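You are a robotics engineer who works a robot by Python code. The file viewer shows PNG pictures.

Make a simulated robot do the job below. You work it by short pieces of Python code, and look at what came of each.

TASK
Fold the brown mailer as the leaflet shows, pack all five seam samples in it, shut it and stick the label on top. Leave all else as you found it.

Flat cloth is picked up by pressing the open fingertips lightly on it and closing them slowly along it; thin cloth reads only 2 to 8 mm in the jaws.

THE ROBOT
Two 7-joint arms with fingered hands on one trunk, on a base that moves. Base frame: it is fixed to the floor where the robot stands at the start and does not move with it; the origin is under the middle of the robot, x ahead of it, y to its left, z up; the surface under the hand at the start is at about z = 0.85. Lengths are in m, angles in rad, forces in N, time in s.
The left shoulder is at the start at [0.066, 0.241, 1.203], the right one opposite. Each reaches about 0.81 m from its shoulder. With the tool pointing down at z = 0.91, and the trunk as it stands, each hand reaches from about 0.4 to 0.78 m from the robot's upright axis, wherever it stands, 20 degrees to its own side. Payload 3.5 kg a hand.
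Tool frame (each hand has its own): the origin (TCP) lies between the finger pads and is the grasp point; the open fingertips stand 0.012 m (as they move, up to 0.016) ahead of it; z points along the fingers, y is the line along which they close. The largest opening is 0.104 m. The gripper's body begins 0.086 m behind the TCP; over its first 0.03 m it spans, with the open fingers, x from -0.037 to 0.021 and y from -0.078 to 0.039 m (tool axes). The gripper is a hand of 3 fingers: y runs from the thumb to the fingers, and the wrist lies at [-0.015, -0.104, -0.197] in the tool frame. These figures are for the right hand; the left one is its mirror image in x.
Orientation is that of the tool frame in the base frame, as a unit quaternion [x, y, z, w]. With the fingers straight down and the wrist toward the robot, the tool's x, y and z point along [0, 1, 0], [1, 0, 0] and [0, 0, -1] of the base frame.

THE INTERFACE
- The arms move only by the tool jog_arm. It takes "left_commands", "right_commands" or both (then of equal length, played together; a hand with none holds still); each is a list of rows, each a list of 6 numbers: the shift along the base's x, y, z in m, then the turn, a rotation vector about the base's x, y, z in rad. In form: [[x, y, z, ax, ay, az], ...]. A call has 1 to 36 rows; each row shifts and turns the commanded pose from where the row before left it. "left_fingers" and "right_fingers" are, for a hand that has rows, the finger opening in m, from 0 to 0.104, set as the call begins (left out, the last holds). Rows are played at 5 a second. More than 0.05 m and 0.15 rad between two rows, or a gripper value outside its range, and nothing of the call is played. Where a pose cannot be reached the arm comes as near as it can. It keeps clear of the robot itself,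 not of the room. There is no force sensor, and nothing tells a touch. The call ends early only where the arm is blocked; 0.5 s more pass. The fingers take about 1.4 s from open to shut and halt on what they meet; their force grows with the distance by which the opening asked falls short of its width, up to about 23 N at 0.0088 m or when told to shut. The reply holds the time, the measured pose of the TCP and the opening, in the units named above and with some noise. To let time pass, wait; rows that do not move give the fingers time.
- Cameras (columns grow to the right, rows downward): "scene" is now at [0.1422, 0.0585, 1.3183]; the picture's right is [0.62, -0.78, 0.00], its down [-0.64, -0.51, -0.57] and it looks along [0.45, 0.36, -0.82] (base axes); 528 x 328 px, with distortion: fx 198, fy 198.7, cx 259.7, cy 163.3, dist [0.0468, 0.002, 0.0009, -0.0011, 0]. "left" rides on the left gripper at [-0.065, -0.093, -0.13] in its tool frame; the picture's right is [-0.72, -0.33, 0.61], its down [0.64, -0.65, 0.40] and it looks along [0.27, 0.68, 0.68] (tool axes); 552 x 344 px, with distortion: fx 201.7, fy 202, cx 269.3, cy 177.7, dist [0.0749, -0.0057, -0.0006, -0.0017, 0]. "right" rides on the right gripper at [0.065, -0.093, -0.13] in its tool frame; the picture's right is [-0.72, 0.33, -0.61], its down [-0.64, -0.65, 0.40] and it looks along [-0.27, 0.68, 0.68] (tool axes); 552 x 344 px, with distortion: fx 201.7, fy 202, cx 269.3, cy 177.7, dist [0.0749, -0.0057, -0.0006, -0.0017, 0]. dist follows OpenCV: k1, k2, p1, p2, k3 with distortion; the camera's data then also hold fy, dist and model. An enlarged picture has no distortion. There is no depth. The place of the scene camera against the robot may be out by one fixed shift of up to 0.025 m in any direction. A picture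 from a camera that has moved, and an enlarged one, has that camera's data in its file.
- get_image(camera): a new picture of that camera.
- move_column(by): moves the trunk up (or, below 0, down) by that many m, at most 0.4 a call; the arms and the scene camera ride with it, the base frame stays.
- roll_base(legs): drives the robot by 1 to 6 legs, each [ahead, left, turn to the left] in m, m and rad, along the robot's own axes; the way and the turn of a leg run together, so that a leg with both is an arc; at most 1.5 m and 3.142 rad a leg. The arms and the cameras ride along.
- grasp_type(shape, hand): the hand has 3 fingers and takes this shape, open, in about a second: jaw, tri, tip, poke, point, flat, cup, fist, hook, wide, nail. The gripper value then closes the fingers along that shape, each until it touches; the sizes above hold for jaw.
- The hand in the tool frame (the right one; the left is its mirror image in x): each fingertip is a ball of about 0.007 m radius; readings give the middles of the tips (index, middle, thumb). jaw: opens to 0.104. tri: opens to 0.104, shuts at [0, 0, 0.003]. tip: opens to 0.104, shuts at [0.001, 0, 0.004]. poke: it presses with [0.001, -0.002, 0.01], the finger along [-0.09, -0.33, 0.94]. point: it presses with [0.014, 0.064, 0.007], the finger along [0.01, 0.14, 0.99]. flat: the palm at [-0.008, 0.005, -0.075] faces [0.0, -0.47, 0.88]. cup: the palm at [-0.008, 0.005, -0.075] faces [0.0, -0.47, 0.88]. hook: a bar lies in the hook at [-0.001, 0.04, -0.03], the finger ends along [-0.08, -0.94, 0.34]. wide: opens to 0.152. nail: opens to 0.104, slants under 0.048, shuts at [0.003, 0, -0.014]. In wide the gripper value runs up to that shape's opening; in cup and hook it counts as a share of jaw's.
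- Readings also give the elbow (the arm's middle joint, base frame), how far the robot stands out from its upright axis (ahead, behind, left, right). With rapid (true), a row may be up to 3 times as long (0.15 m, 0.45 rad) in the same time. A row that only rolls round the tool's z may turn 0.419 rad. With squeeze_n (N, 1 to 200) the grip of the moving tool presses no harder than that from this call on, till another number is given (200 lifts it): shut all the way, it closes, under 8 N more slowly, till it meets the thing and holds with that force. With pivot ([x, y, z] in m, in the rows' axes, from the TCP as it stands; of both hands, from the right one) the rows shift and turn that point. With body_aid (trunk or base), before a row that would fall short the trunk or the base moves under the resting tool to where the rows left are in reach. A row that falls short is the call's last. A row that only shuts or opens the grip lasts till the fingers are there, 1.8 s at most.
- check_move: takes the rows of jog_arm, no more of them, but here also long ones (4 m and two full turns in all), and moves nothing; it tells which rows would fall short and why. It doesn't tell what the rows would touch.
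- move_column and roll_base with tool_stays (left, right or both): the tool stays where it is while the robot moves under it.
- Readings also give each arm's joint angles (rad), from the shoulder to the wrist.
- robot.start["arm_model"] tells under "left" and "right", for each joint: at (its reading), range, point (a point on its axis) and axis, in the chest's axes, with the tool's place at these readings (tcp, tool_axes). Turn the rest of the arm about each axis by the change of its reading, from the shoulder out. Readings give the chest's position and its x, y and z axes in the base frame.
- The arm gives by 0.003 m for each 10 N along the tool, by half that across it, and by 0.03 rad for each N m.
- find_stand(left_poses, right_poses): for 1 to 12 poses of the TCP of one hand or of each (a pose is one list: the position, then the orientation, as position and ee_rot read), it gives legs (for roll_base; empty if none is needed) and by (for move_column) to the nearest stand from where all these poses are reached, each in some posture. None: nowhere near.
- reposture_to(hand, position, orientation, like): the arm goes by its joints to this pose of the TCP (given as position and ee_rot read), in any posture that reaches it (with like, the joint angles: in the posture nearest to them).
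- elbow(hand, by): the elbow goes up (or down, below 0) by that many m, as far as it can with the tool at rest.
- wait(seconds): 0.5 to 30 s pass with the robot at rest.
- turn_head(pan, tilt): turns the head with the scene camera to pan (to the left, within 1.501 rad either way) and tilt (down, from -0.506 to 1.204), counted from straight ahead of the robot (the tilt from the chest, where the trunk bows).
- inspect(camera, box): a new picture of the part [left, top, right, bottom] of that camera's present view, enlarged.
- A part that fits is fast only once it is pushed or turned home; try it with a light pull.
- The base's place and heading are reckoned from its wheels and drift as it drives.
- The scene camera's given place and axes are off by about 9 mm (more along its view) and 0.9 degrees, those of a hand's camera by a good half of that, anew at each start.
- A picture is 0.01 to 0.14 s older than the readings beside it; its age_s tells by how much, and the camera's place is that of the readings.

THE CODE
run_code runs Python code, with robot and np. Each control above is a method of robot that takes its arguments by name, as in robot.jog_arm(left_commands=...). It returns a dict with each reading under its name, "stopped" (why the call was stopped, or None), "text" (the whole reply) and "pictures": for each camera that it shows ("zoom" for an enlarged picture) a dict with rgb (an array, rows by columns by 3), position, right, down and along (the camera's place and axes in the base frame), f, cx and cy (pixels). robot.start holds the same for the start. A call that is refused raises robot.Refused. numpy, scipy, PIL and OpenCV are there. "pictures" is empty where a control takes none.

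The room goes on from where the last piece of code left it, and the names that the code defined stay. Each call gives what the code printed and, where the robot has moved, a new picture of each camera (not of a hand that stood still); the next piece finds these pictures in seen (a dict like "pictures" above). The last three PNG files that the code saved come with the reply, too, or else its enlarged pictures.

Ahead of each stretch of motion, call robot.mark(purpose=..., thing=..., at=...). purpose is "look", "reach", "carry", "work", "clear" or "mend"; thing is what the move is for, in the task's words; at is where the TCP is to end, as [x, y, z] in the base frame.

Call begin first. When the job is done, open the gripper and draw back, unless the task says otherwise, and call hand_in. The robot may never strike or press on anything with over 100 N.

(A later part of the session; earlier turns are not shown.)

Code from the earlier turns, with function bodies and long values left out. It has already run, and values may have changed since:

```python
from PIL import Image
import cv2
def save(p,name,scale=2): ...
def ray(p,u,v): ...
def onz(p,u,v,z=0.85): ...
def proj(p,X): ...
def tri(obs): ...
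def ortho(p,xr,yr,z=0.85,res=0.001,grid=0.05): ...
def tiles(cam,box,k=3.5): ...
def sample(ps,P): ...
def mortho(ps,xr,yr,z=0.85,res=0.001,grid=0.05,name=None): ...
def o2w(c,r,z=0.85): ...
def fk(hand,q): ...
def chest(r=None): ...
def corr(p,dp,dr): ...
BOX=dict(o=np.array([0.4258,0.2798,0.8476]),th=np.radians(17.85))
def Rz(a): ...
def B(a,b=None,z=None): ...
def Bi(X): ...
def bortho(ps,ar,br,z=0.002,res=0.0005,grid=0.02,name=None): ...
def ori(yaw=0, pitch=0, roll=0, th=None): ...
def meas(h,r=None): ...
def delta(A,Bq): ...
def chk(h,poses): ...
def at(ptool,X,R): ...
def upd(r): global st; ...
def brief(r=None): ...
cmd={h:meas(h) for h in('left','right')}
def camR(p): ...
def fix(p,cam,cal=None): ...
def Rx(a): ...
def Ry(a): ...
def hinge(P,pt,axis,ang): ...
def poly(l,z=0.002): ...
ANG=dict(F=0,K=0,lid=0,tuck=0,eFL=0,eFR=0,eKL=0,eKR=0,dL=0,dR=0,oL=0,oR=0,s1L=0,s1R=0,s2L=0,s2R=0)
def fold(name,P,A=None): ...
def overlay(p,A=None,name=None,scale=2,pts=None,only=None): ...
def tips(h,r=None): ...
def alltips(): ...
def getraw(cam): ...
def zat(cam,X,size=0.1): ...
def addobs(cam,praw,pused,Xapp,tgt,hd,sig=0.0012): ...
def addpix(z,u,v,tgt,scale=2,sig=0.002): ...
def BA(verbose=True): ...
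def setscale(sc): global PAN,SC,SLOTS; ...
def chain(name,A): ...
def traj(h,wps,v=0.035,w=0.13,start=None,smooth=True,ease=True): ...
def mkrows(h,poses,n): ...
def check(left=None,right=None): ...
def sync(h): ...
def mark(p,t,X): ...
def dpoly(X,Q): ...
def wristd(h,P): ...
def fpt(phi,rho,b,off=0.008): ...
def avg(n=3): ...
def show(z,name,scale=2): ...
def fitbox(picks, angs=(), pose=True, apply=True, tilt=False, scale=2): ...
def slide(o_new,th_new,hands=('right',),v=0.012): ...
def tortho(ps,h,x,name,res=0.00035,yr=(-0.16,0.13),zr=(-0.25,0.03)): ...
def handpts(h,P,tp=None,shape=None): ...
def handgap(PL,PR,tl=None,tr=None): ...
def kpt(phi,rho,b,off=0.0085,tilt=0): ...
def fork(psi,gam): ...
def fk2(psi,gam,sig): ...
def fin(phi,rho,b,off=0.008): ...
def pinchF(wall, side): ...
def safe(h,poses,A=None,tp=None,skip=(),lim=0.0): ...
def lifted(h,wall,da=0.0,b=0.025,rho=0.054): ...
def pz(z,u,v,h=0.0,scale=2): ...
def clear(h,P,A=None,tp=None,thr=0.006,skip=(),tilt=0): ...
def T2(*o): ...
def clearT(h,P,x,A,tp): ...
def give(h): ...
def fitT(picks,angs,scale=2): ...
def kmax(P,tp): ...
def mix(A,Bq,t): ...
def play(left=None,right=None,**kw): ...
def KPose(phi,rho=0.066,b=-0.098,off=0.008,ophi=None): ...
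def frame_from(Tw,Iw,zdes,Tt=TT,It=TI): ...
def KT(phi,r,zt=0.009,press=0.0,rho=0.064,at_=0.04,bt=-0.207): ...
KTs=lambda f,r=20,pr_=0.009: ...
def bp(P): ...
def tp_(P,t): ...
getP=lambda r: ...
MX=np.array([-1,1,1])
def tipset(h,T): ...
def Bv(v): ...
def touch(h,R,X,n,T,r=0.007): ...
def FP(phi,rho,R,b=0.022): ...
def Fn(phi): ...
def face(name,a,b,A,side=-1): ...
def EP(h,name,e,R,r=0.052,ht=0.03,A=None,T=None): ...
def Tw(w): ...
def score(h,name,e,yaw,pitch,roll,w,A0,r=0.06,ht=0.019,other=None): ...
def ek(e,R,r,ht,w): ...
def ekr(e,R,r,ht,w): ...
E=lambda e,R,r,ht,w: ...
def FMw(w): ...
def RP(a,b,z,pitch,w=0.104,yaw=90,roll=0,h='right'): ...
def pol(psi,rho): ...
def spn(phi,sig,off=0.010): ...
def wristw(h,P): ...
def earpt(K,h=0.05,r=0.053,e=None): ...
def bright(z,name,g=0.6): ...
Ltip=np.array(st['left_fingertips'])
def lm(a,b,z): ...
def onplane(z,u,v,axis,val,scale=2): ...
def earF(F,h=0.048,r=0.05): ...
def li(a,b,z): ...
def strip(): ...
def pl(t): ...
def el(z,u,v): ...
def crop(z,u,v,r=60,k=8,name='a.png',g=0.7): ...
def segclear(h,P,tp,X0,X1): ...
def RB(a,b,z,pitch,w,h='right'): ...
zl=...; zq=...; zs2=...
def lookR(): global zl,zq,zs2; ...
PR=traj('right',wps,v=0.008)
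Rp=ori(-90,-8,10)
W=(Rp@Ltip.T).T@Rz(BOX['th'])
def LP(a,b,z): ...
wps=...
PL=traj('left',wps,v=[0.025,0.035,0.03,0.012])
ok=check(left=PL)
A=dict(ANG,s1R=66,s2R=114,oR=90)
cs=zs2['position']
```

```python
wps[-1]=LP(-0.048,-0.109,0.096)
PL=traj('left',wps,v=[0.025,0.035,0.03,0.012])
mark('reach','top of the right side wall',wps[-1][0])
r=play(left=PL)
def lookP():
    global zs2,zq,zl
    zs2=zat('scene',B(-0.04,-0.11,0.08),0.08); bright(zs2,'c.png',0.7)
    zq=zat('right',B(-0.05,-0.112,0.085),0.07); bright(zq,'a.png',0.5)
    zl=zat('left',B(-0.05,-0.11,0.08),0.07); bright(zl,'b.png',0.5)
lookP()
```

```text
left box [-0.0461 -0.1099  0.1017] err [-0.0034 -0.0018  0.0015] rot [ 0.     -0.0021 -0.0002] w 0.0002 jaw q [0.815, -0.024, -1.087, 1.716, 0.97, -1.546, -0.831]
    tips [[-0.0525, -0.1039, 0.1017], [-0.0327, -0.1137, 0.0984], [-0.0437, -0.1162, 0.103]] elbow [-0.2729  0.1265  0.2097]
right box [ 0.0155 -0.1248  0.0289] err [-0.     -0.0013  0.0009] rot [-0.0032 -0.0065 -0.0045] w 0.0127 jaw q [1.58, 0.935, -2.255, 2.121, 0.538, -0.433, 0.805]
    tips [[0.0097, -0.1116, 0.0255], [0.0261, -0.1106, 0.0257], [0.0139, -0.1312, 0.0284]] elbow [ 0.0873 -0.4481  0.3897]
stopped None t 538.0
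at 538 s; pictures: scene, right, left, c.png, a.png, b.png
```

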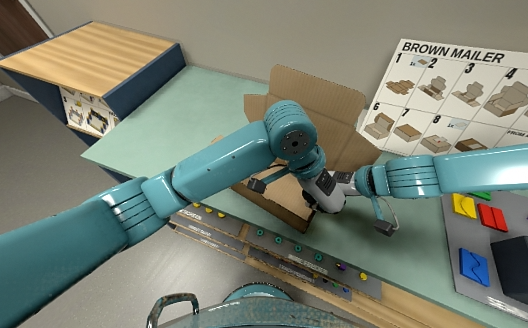

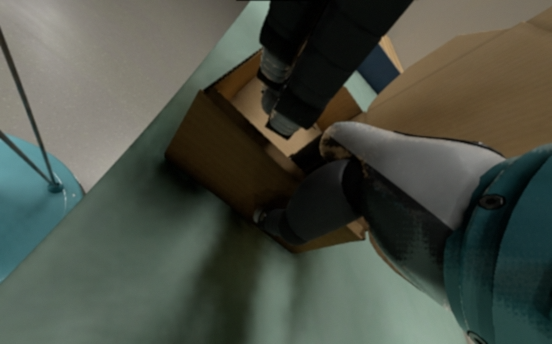

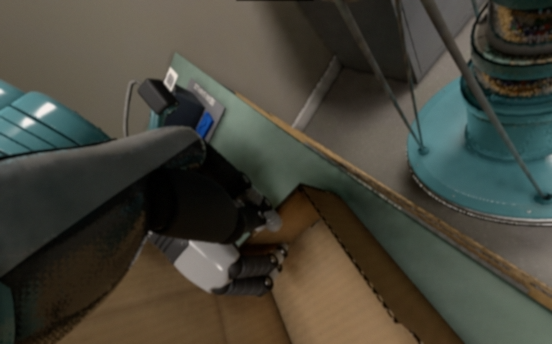

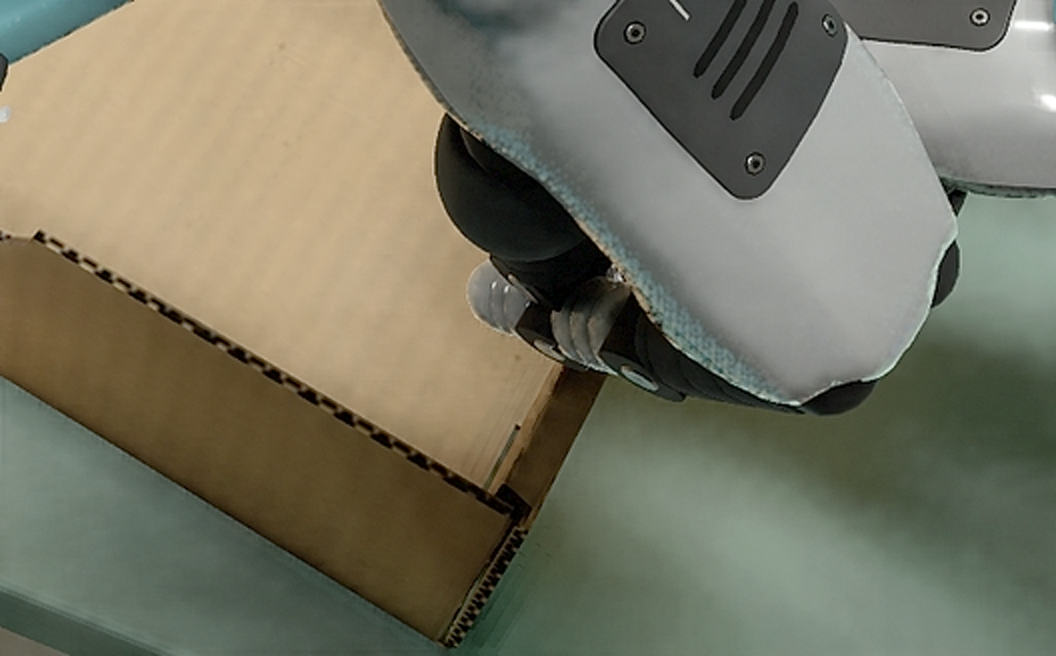

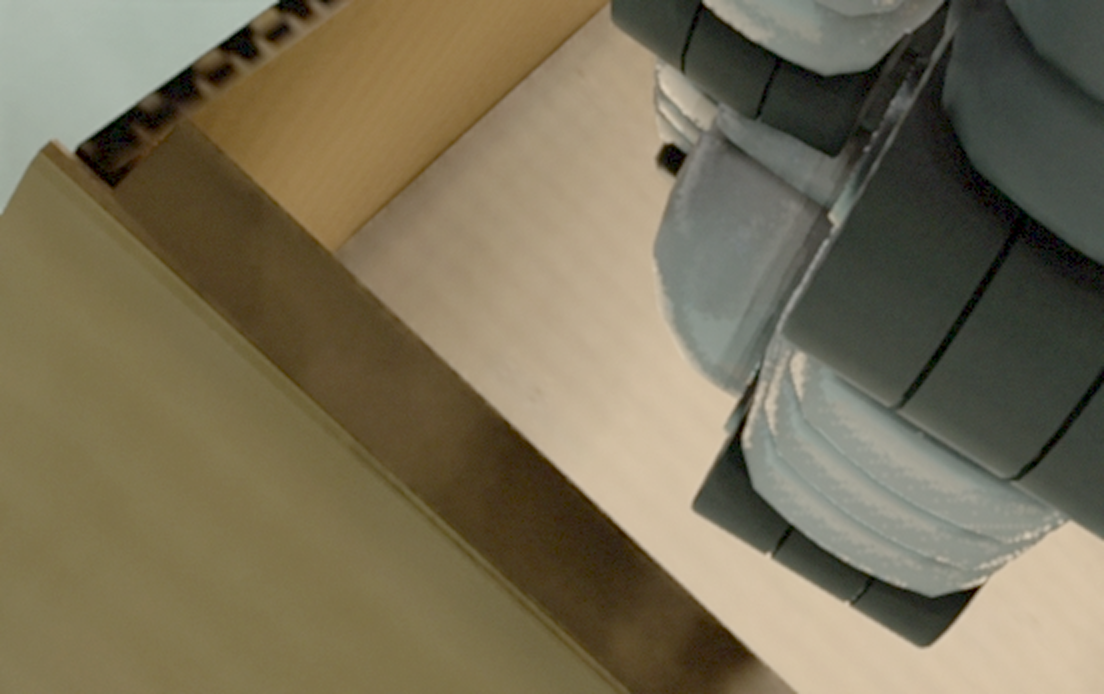

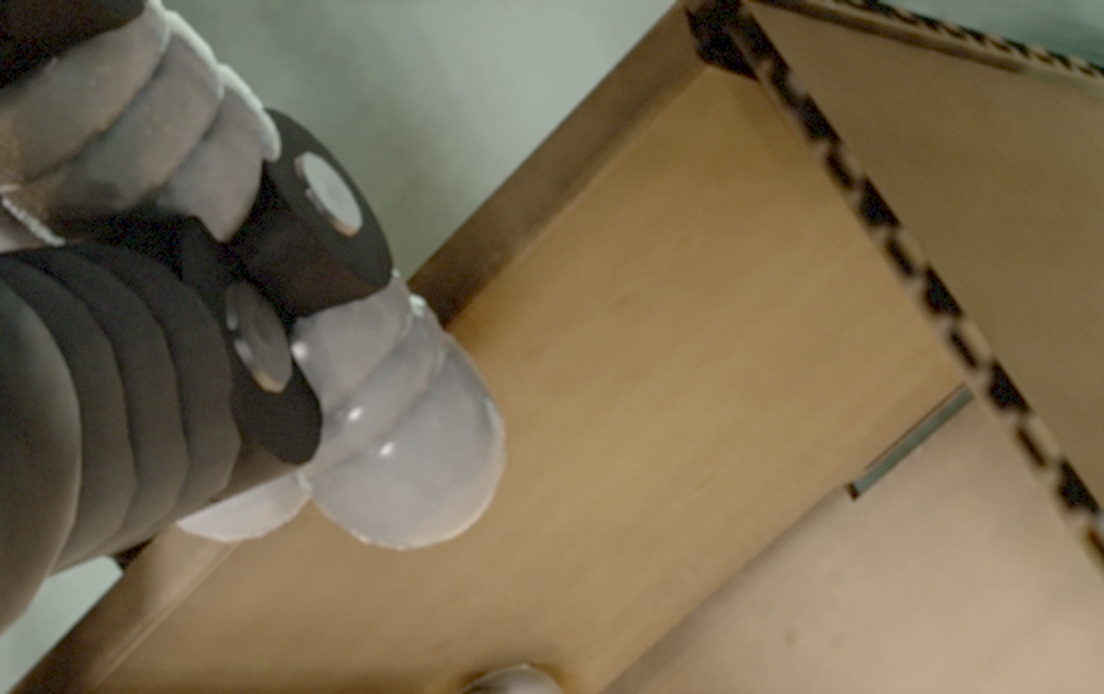

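```python
print(T2((zs2,500,487),(zq,188,120),(zl,703,62)),T2((zs2,500,487),(zq,188,120)),T2((zl,703,62),(zq,188,120)))
print(T2((zs2,528,512),(zq,115,188)))
for u,v in[(703,62),(455,322),(230,548),(100,680)]: print(onplane(zl,u,v,2,0.0835))
for u,v in[(188,120),(500,412),(795,690)]: print(onplane(zq,u,v,2,0.0835))
def LQ(a,b,z,w=0.07,pitch=-10,roll=3): return at(np.array([0.0025,0.007+w/2,0.004]),B(a,b,z),ori(-90,pitch,roll))
tp=Tw(0.07)*MX
for P in [LQ(-0.05,-0.1165,0.096),LQ(-0.05,-0.1165,0.085)]:
    print(handgap(P,cmd['right'],tp),wristd('left',P),clear('left',P,tp=tp,thr=0.004))
```

```text
(array([-0.0735, -0.1178,  0.0828]), [0.0009, 0.0005, 0.0005]) (array([-0.0733, -0.1178,  0.0828]), [0.0007, 0.0007]) (array([-0.0738, -0.118 ,  0.0826]), [0.0, 0.0])
(array([-0.0734, -0.1241,  0.0805]), [0.0005, 0.0005])
[-0.0743 -0.1174  0.0835]
[-0.0452 -0.1164  0.0835]
[-0.0159 -0.116   0.0835]
[ 0.0029 -0.1157  0.0835]
[-0.0735 -0.1193  0.0835]
[-0.0498 -0.1187  0.0835]
[-0.0247 -0.1183  0.0835]
(0.023, 'finger', 'palm') 0.4354087025415278 {}
(0.023, 'finger', 'palm') 0.4381556612068659 {}
at 538 s; pictures: none, as the robot has not moved
```

```python
wps=[LQ(-0.049,-0.116,0.0935)]
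PL=traj('left',wps,v=0.009)
print(len(PL))
mark('reach','top of the right side wall',wps[-1][0])
r=play(left=PL,lf=0.07)
def lookP():
    global zs2,zq,zl
    zs2=zat('scene',B(-0.04,-0.11,0.08),0.08); bright(zs2,'c.png',0.7)
    zq=zat('right',B(-0.05,-0.116,0.085),0.07); bright(zq,'a.png',0.5)
    zl=zat('left',B(-0.05,-0.116,0.06),0.13); bright(zl,'b.png',0.5)
lookP()
```

```text
5
left box [-0.0523 -0.0756  0.1052] err [-0.0003 -0.0003  0.0006] rot [-0.0042 -0.0009 -0.0024] w 0.0691 jaw q [0.906, 0.017, -1.086, 1.662, 1.122, -1.616, -0.813]
    tips [[-0.0577, -0.1159, 0.0942], [-0.0408, -0.116, 0.0947], [-0.0523, -0.0328, 0.1102]] elbow [-0.2665  0.147   0.2272]
right box [ 0.0154 -0.1249  0.0289] err [-0.0001 -0.0014  0.0009] rot [-0.0035 -0.0045 -0.0045] w 0.0127 jaw q [1.583, 0.937, -2.255, 2.124, 0.539, -0.435, 0.805]
    tips [[0.0096, -0.1117, 0.0255], [0.026, -0.1106, 0.0257], [0.0138, -0.1313, 0.0284]] elbow [ 0.0873 -0.4481  0.3897]
stopped None t 539.8
at 540 s; pictures: scene, left, c.png, a.png, b.png
```

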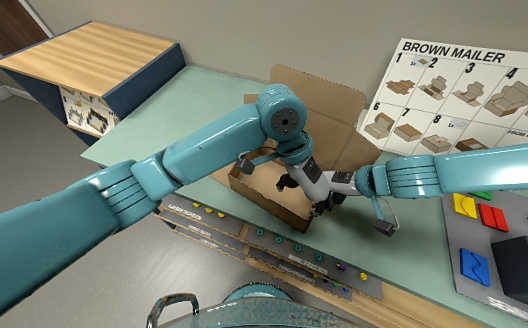

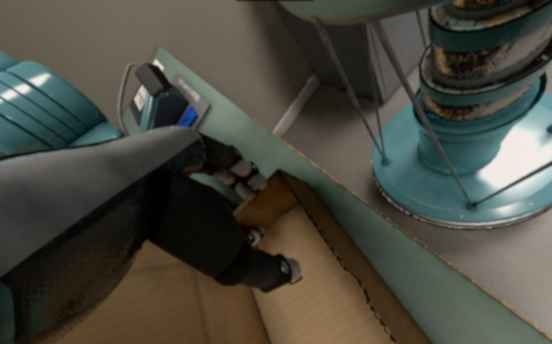

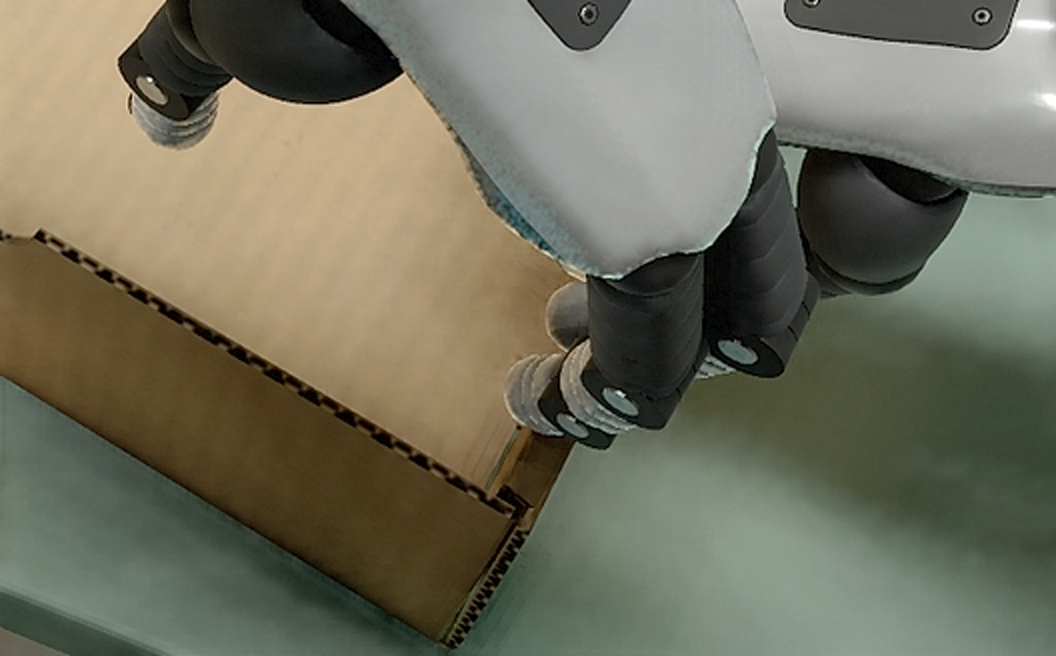

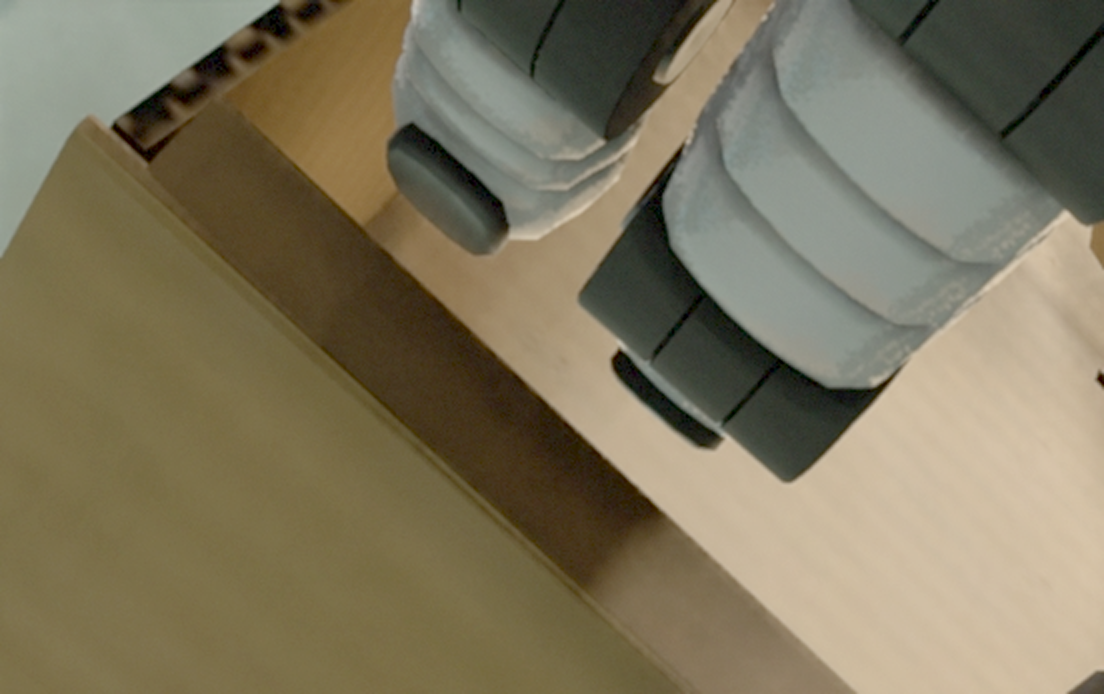

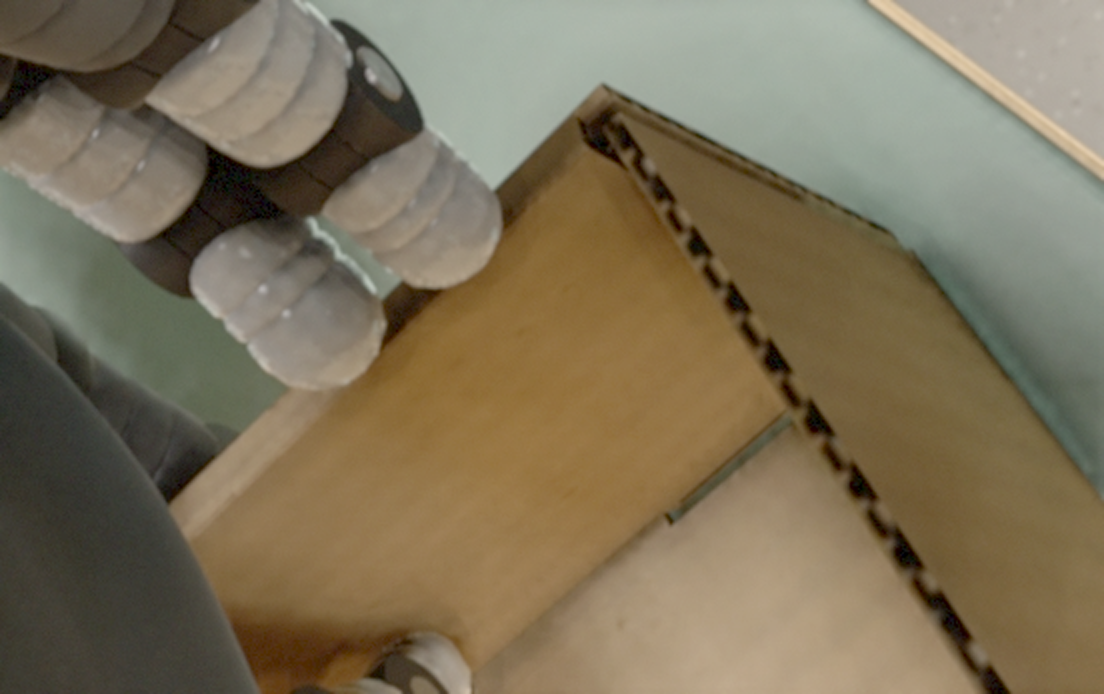

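```python
tl=tips('left')
def ovp(z,name,pts,lines=(),g=0.6,r=0.007):
    im=np.clip((z['rgb']/255.)**g*255*1.05,0,255).astype(np.uint8); im=np.ascontiguousarray(cv2.resize(im,None,fx=2,fy=2,interpolation=cv2.INTER_CUBIC))
    dirs=np.random.RandomState(0).randn(600,3); dirs/=np.linalg.norm(dirs,axis=1)[:,None]
    for X in pts:
        uv=(proj(z,X+r*dirs)+.5)*2-.5; hull=cv2.convexHull(np.round(uv*8).astype(np.int32)); cv2.polylines(im,[hull],True,(0,255,255),1,cv2.LINE_AA,3)
    for L in lines:
        uv=(proj(z,np.array(L))+.5)*2-.5; cv2.polylines(im,[np.round(uv*8).astype(np.int32)],False,(255,0,0),1,cv2.LINE_AA,3)
    Image.fromarray(im).save(name)
RG=[[B(-0.0735,-0.1178,0.0828),B(0.0,-0.1165,0.0828)]]
ovp(zs2,'c.png',tl[:2],RG); ovp(zq,'a.png',tl[:2],RG); ovp(zl,'b.png',tl[:2],RG)
```

```text
at 540 s; pictures: c.png, a.png, b.png
```

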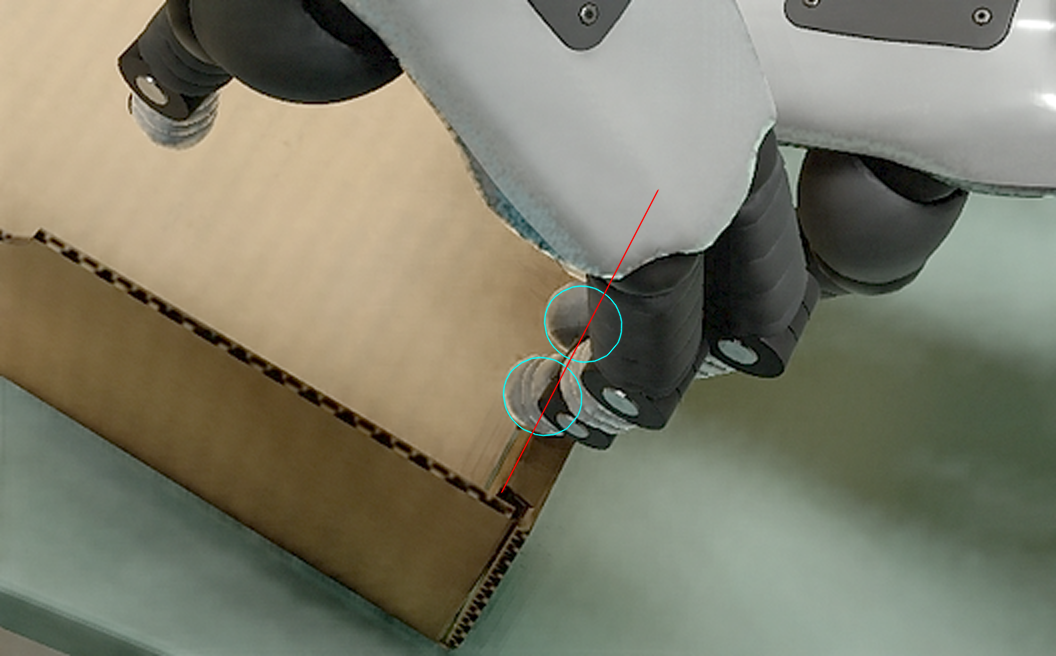

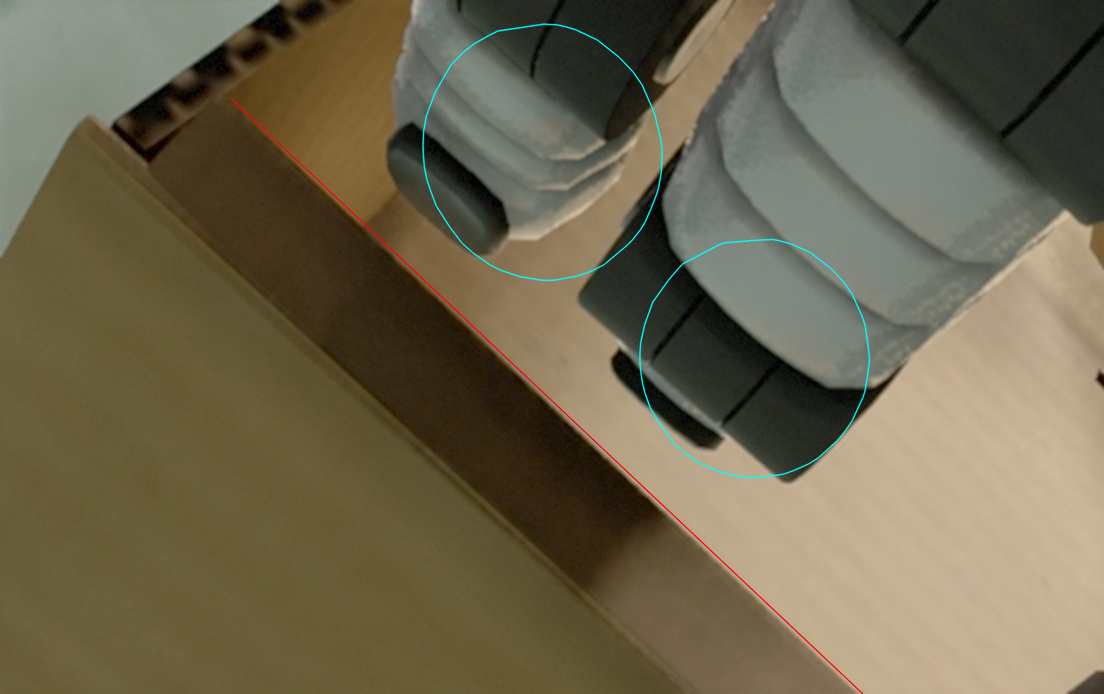

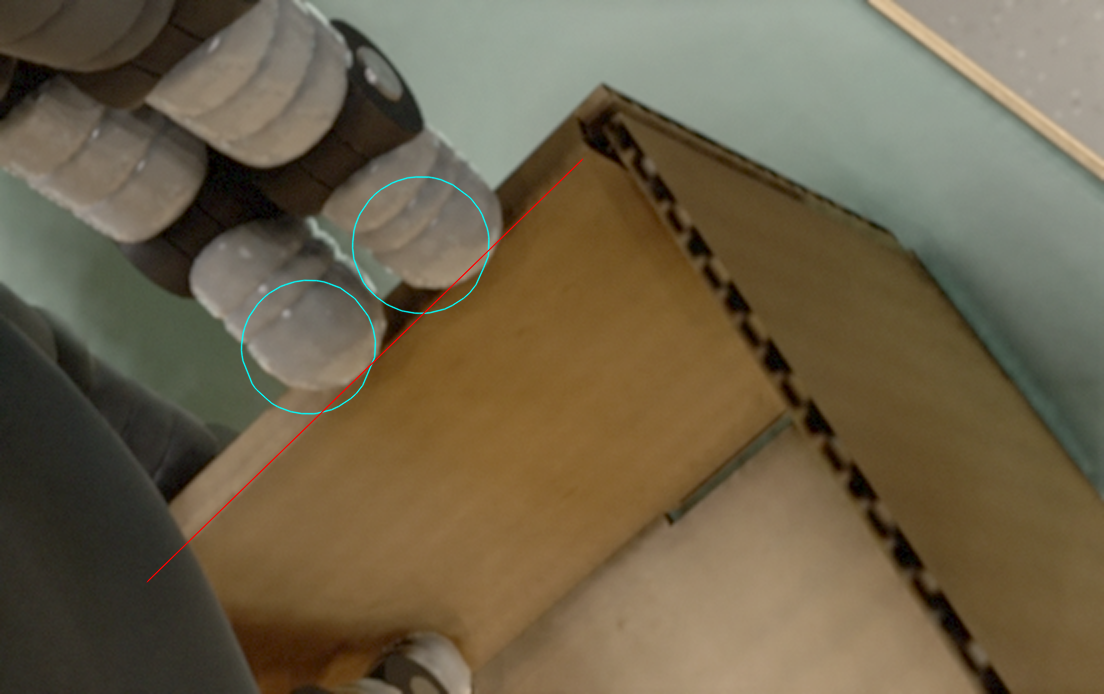

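```python
wps=[LQ(-0.049,-0.1168,0.088),LQ(-0.049,-0.1158,0.077)]
PL=traj('left',wps,v=0.004)
mark('work','right side wall of the mailer: top down, tabs into the slots',wps[-1][0])
r=play(left=PL); lookP()
tl=tips('left'); ovp(zq,'a.png',tl[:2],RG); ovp(zl,'b.png',tl[:2],RG)
```

```text
left box [-0.0535 -0.0782  0.0983] err [-0.0015 -0.003   0.0102] rot [-0.0302 -0.0016 -0.0088] w 0.069 jaw q [0.888, 0.021, -1.084, 1.639, 1.127, -1.587, -0.846]
    tips [[-0.0595, -0.1166, 0.0876], [-0.0422, -0.1189, 0.0889], [-0.0532, -0.0353, 0.1022]] elbow [-0.2704  0.148   0.2236]
right box [ 0.0157 -0.1249  0.0288] err [ 0.0002 -0.0014  0.0008] rot [-0.0055 -0.0047 -0.0045] w 0.0128 jaw q [1.58, 0.935, -2.257, 2.121, 0.539, -0.435, 0.805]
    tips [[0.01, -0.1117, 0.0254], [0.0264, -0.1107, 0.0256], [0.0142, -0.1313, 0.0283]] elbow [ 0.0873 -0.4481  0.3897]
stopped None t 541.4
at 541 s; pictures: scene, left, c.png, a.png, b.png
```

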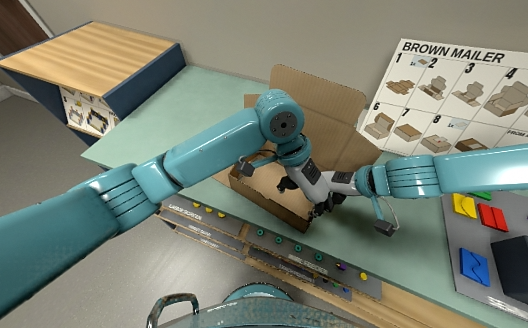

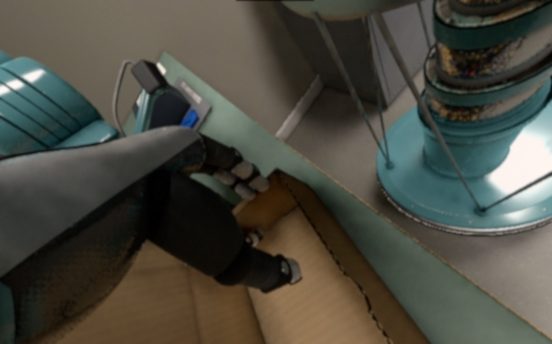

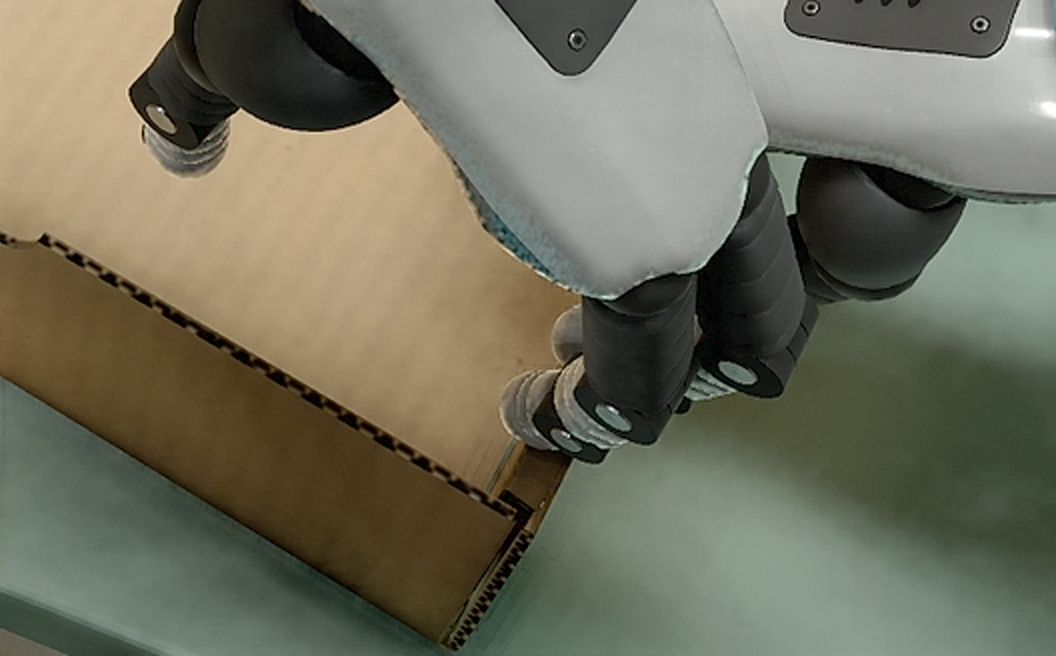

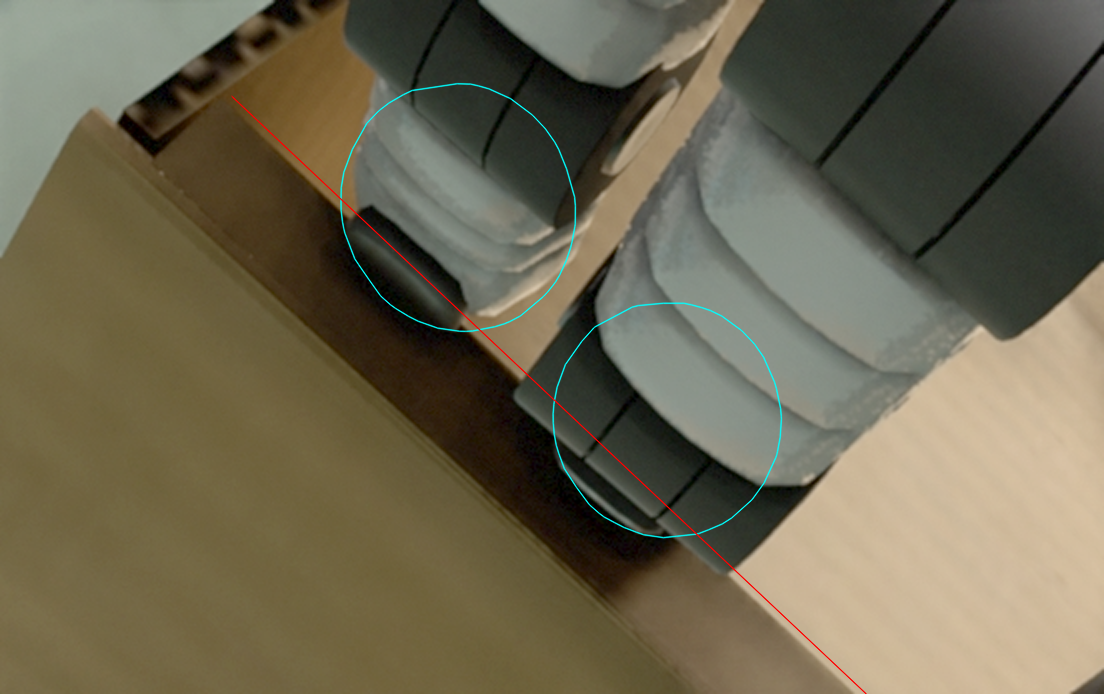

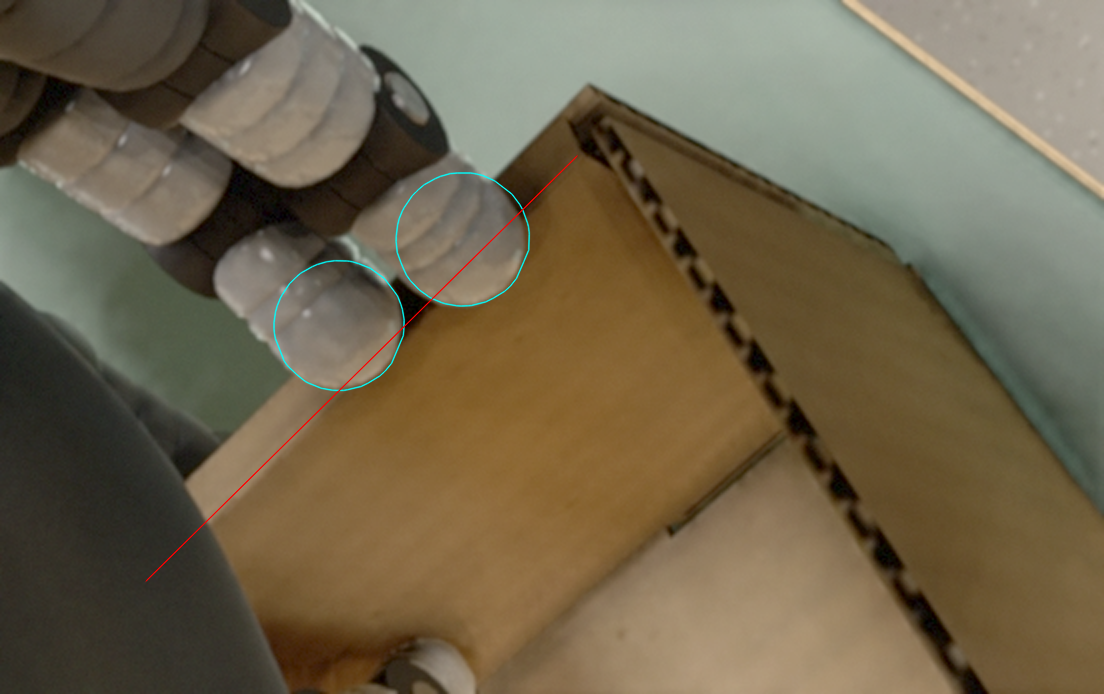

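```python
wps=[LQ(-0.0485,-0.1147,0.0705)]
PL=traj('left',wps,v=0.003)
r=play(left=PL); lookP()
tl=tips('left'); ovp(zq,'a.png',tl[:2],RG)
z5=zat('left',B(-0.04,-0.116,0.004),0.05); bright(z5,'b.png',0.5)
```

```text
left box [-0.0532 -0.0772  0.0965] err [-0.0016 -0.0032  0.0149] rot [-0.0445  0.0007 -0.011 ] w 0.0703 jaw q [0.881, 0.028, -1.079, 1.634, 1.138, -1.58, -0.862]
    tips [[-0.059, -0.1179, 0.0866], [-0.0419, -0.1182, 0.0876], [-0.0528, -0.0343, 0.0998]] elbow [-0.271   0.1472  0.2229]
right box [ 0.015  -0.1256  0.0279] err [-0.0005 -0.0021 -0.0001] rot [-0.0052 -0.0067 -0.0065] w 0.0121 jaw q [1.581, 0.937, -2.257, 2.121, 0.539, -0.435, 0.805]
    tips [[0.0088, -0.1125, 0.0239], [0.0257, -0.1114, 0.0247], [0.0135, -0.132, 0.0274]] elbow [ 0.0873 -0.4481  0.3897]
stopped None t 542.5
at 543 s; pictures: scene, c.png, a.png, b.png
```

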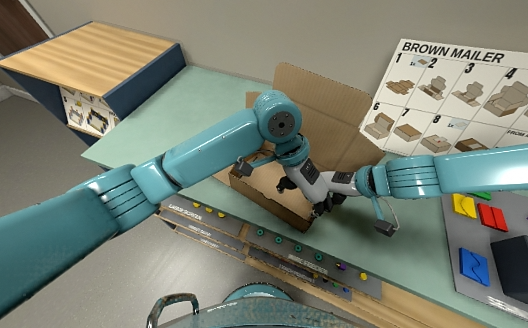

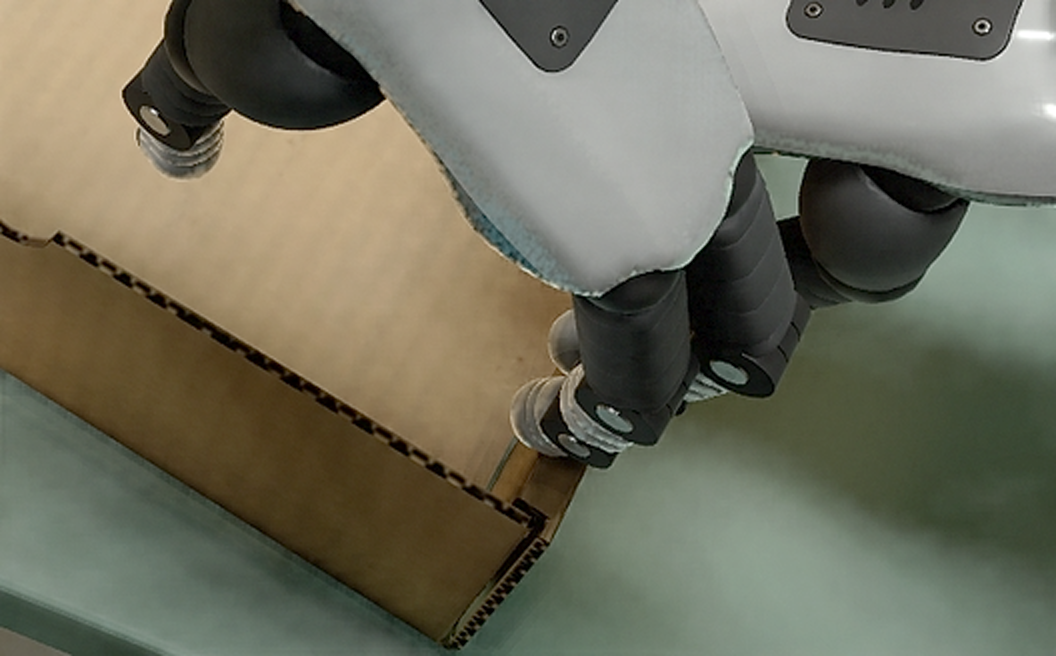

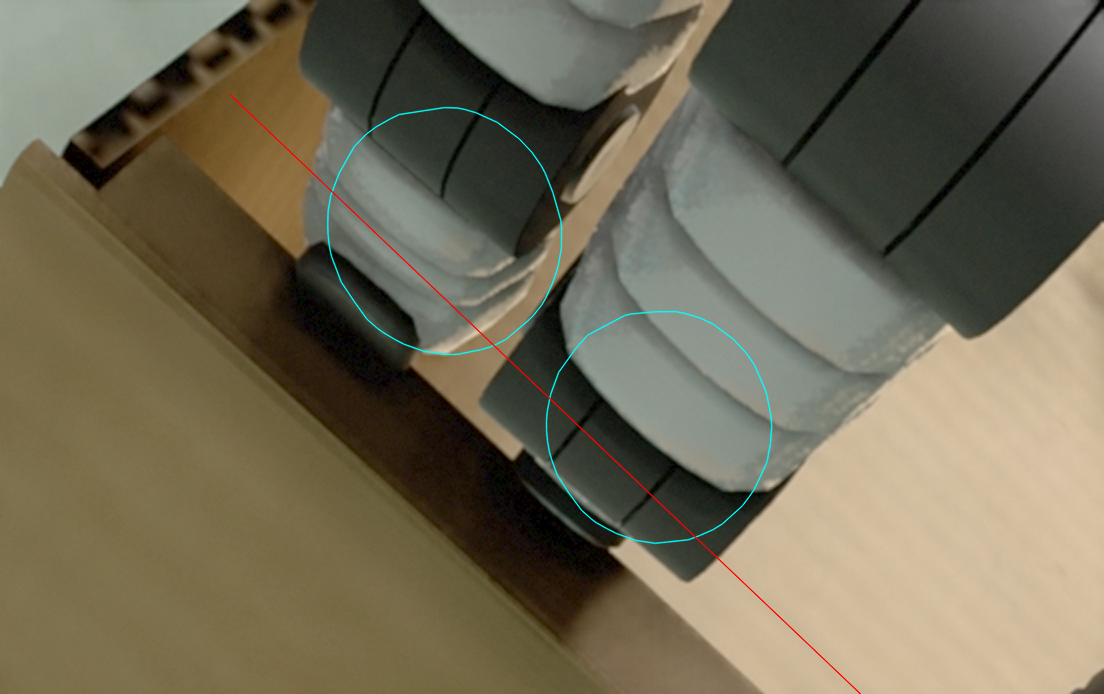

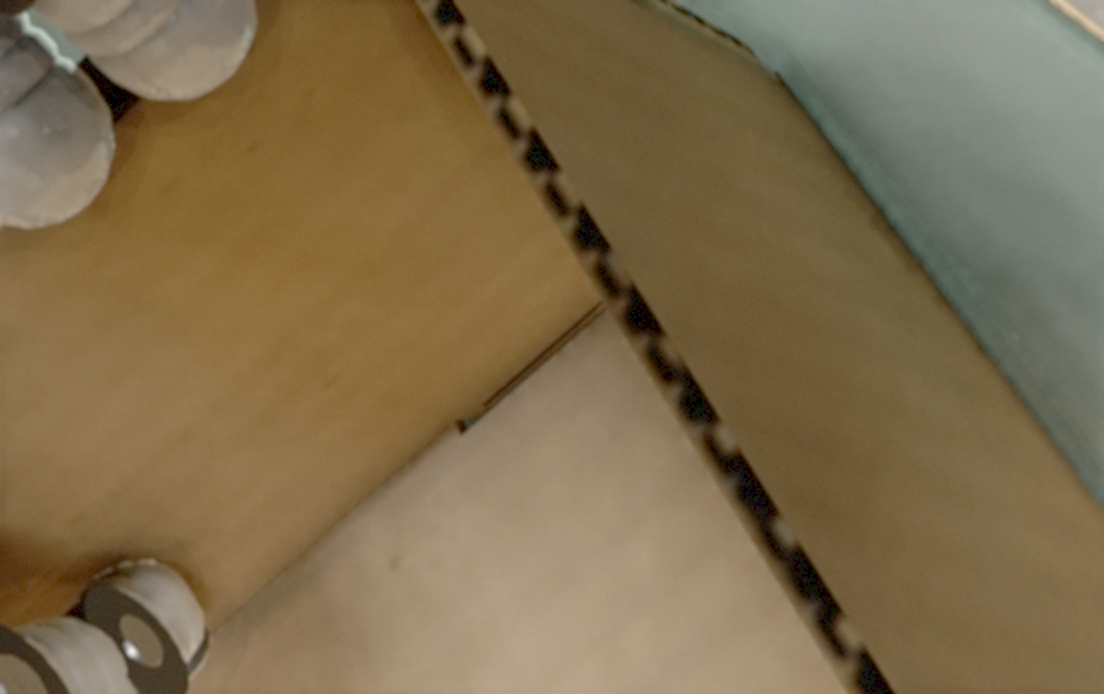

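```python
wps=[LQ(-0.049,-0.116,0.085),LQ(-0.049,-0.113,0.098)]
PL=traj('left',wps,v=0.007)
mark('clear','right side wall of the mailer',wps[-1][0])
r=play(left=PL); lookP()
tl=tips('left'); ovp(zq,'a.png',tl[:2],RG)
z5=zat('left',B(-0.04,-0.116,0.004),0.05); bright(z5,'b.png',0.5)
```

```text
left box [-0.0528 -0.0714  0.1108] err [-0.0007  0.001   0.0017] rot [-0.0019 -0.0026 -0.0024] w 0.0714 jaw q [0.913, 0.024, -1.077, 1.667, 1.131, -1.625, -0.812]
    tips [[-0.0583, -0.1116, 0.0992], [-0.0412, -0.1118, 0.1002], [-0.0528, -0.0286, 0.1159]] elbow [-0.2645  0.148   0.2289]
right box [ 0.0156 -0.1248  0.0286] err [ 0.0001 -0.0013  0.0006] rot [-0.0015 -0.0042 -0.0025] w 0.012 jaw q [1.581, 0.935, -2.257, 2.122, 0.539, -0.433, 0.805]
    tips [[0.0093, -0.1117, 0.0247], [0.0265, -0.1107, 0.0248], [0.014, -0.1312, 0.0281]] elbow [ 0.084  -0.4472  0.3893]
stopped None t 544.0
at 544 s; pictures: scene, left, c.png, a.png, b.png
```

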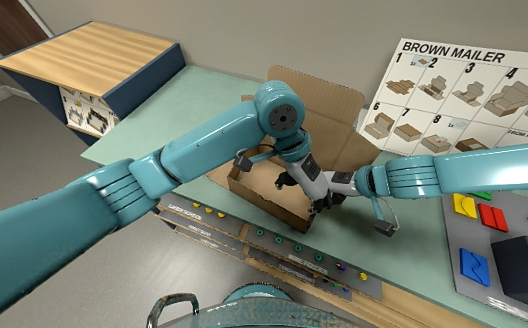

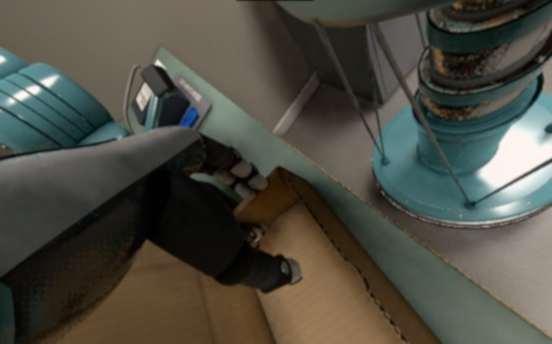

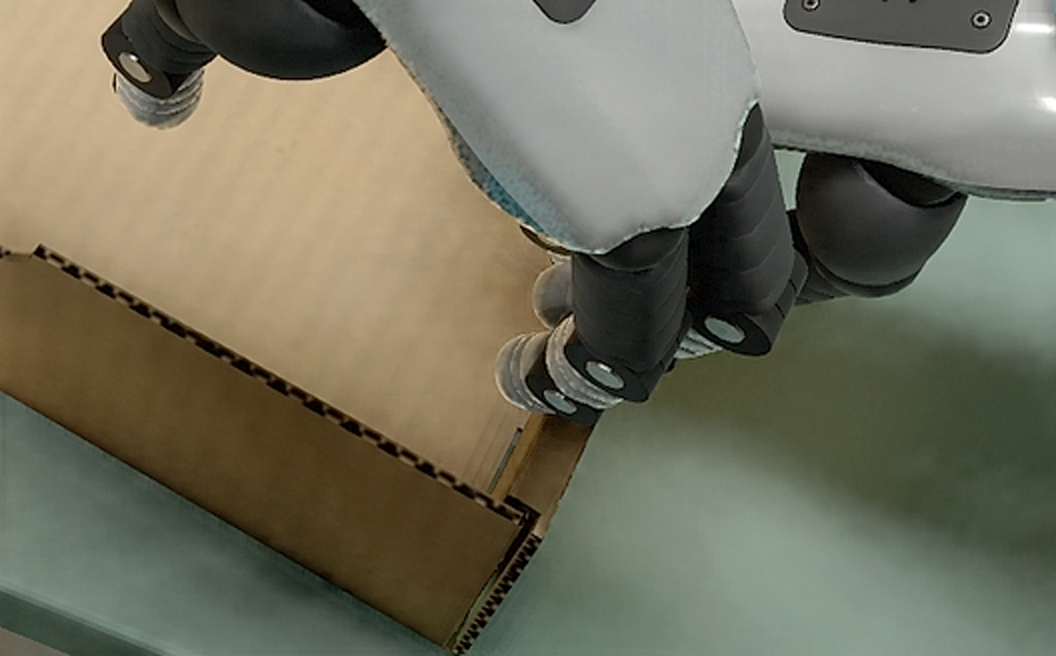

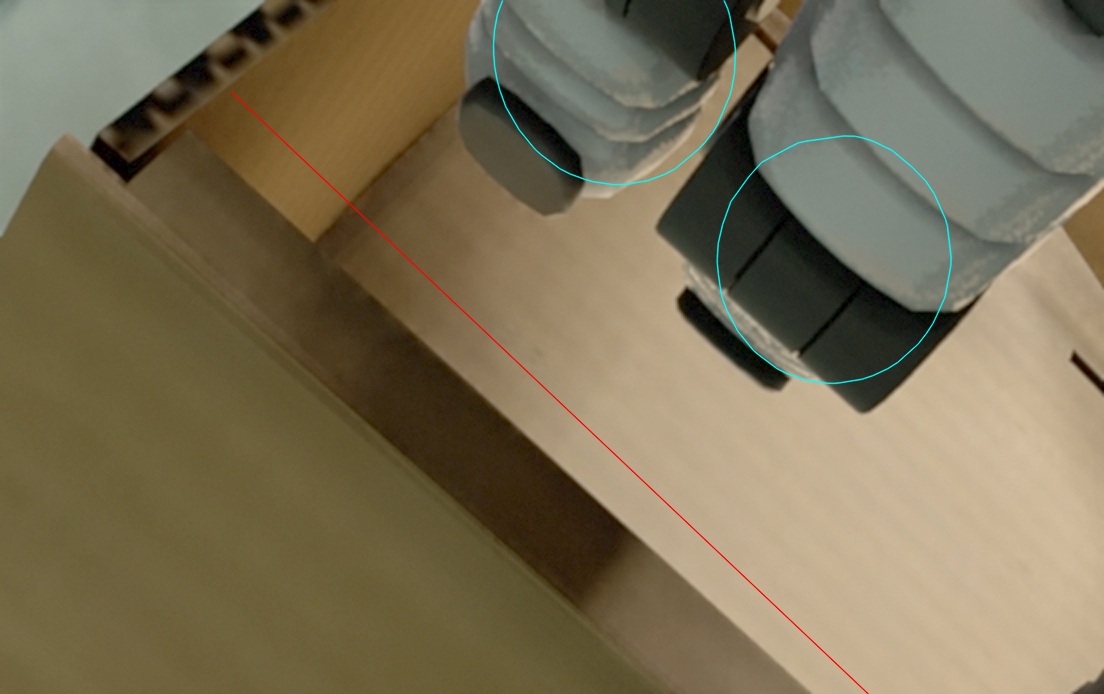

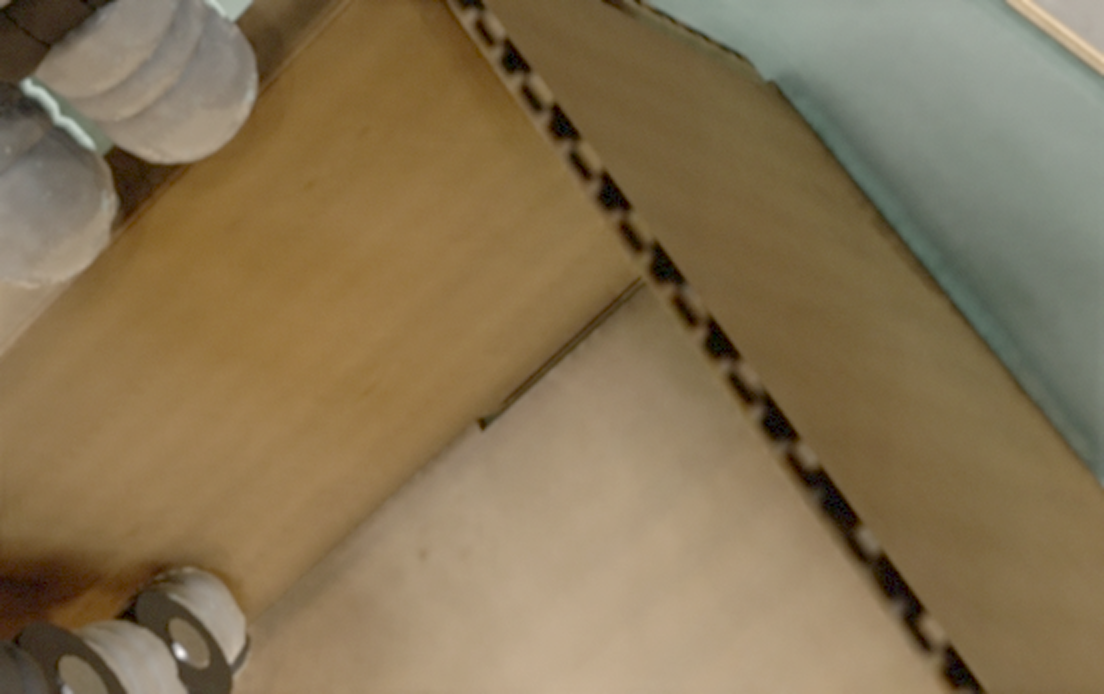

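```python
mark('work','right side wall of the mailer: check that the tabs hold',cmd['right'][0])
r=play(right=[cmd['right']]*5,rf=0.0,squeeze_n=1); lookP()
z5=zat('left',B(-0.04,-0.116,0.004),0.05); bright(z5,'b.png',0.5)
```

```text
left box [-0.0527 -0.0714  0.1109] err [-0.0006  0.0009  0.0018] rot [-0.0039 -0.0029 -0.0025] w 0.0714 jaw q [0.915, 0.024, -1.077, 1.667, 1.131, -1.625, -0.812]
    tips [[-0.0581, -0.1117, 0.0994], [-0.0411, -0.1119, 0.1004], [-0.0527, -0.0287, 0.1159]] elbow [-0.2662  0.1508  0.228 ]
right box [ 0.0158 -0.1246  0.0281] err [ 0.0003 -0.0011  0.0001] rot [-0.0015 -0.0042 -0.0045] w 0.0098 jaw q [1.58, 0.934, -2.255, 2.122, 0.538, -0.435, 0.805]
    tips [[0.0095, -0.1121, 0.0234], [0.0269, -0.1116, 0.024], [0.0162, -0.1363, 0.0253]] elbow [ 0.0882 -0.4496  0.3904]
stopped None t 545.5
at 546 s; pictures: scene, c.png, a.png, b.png
```

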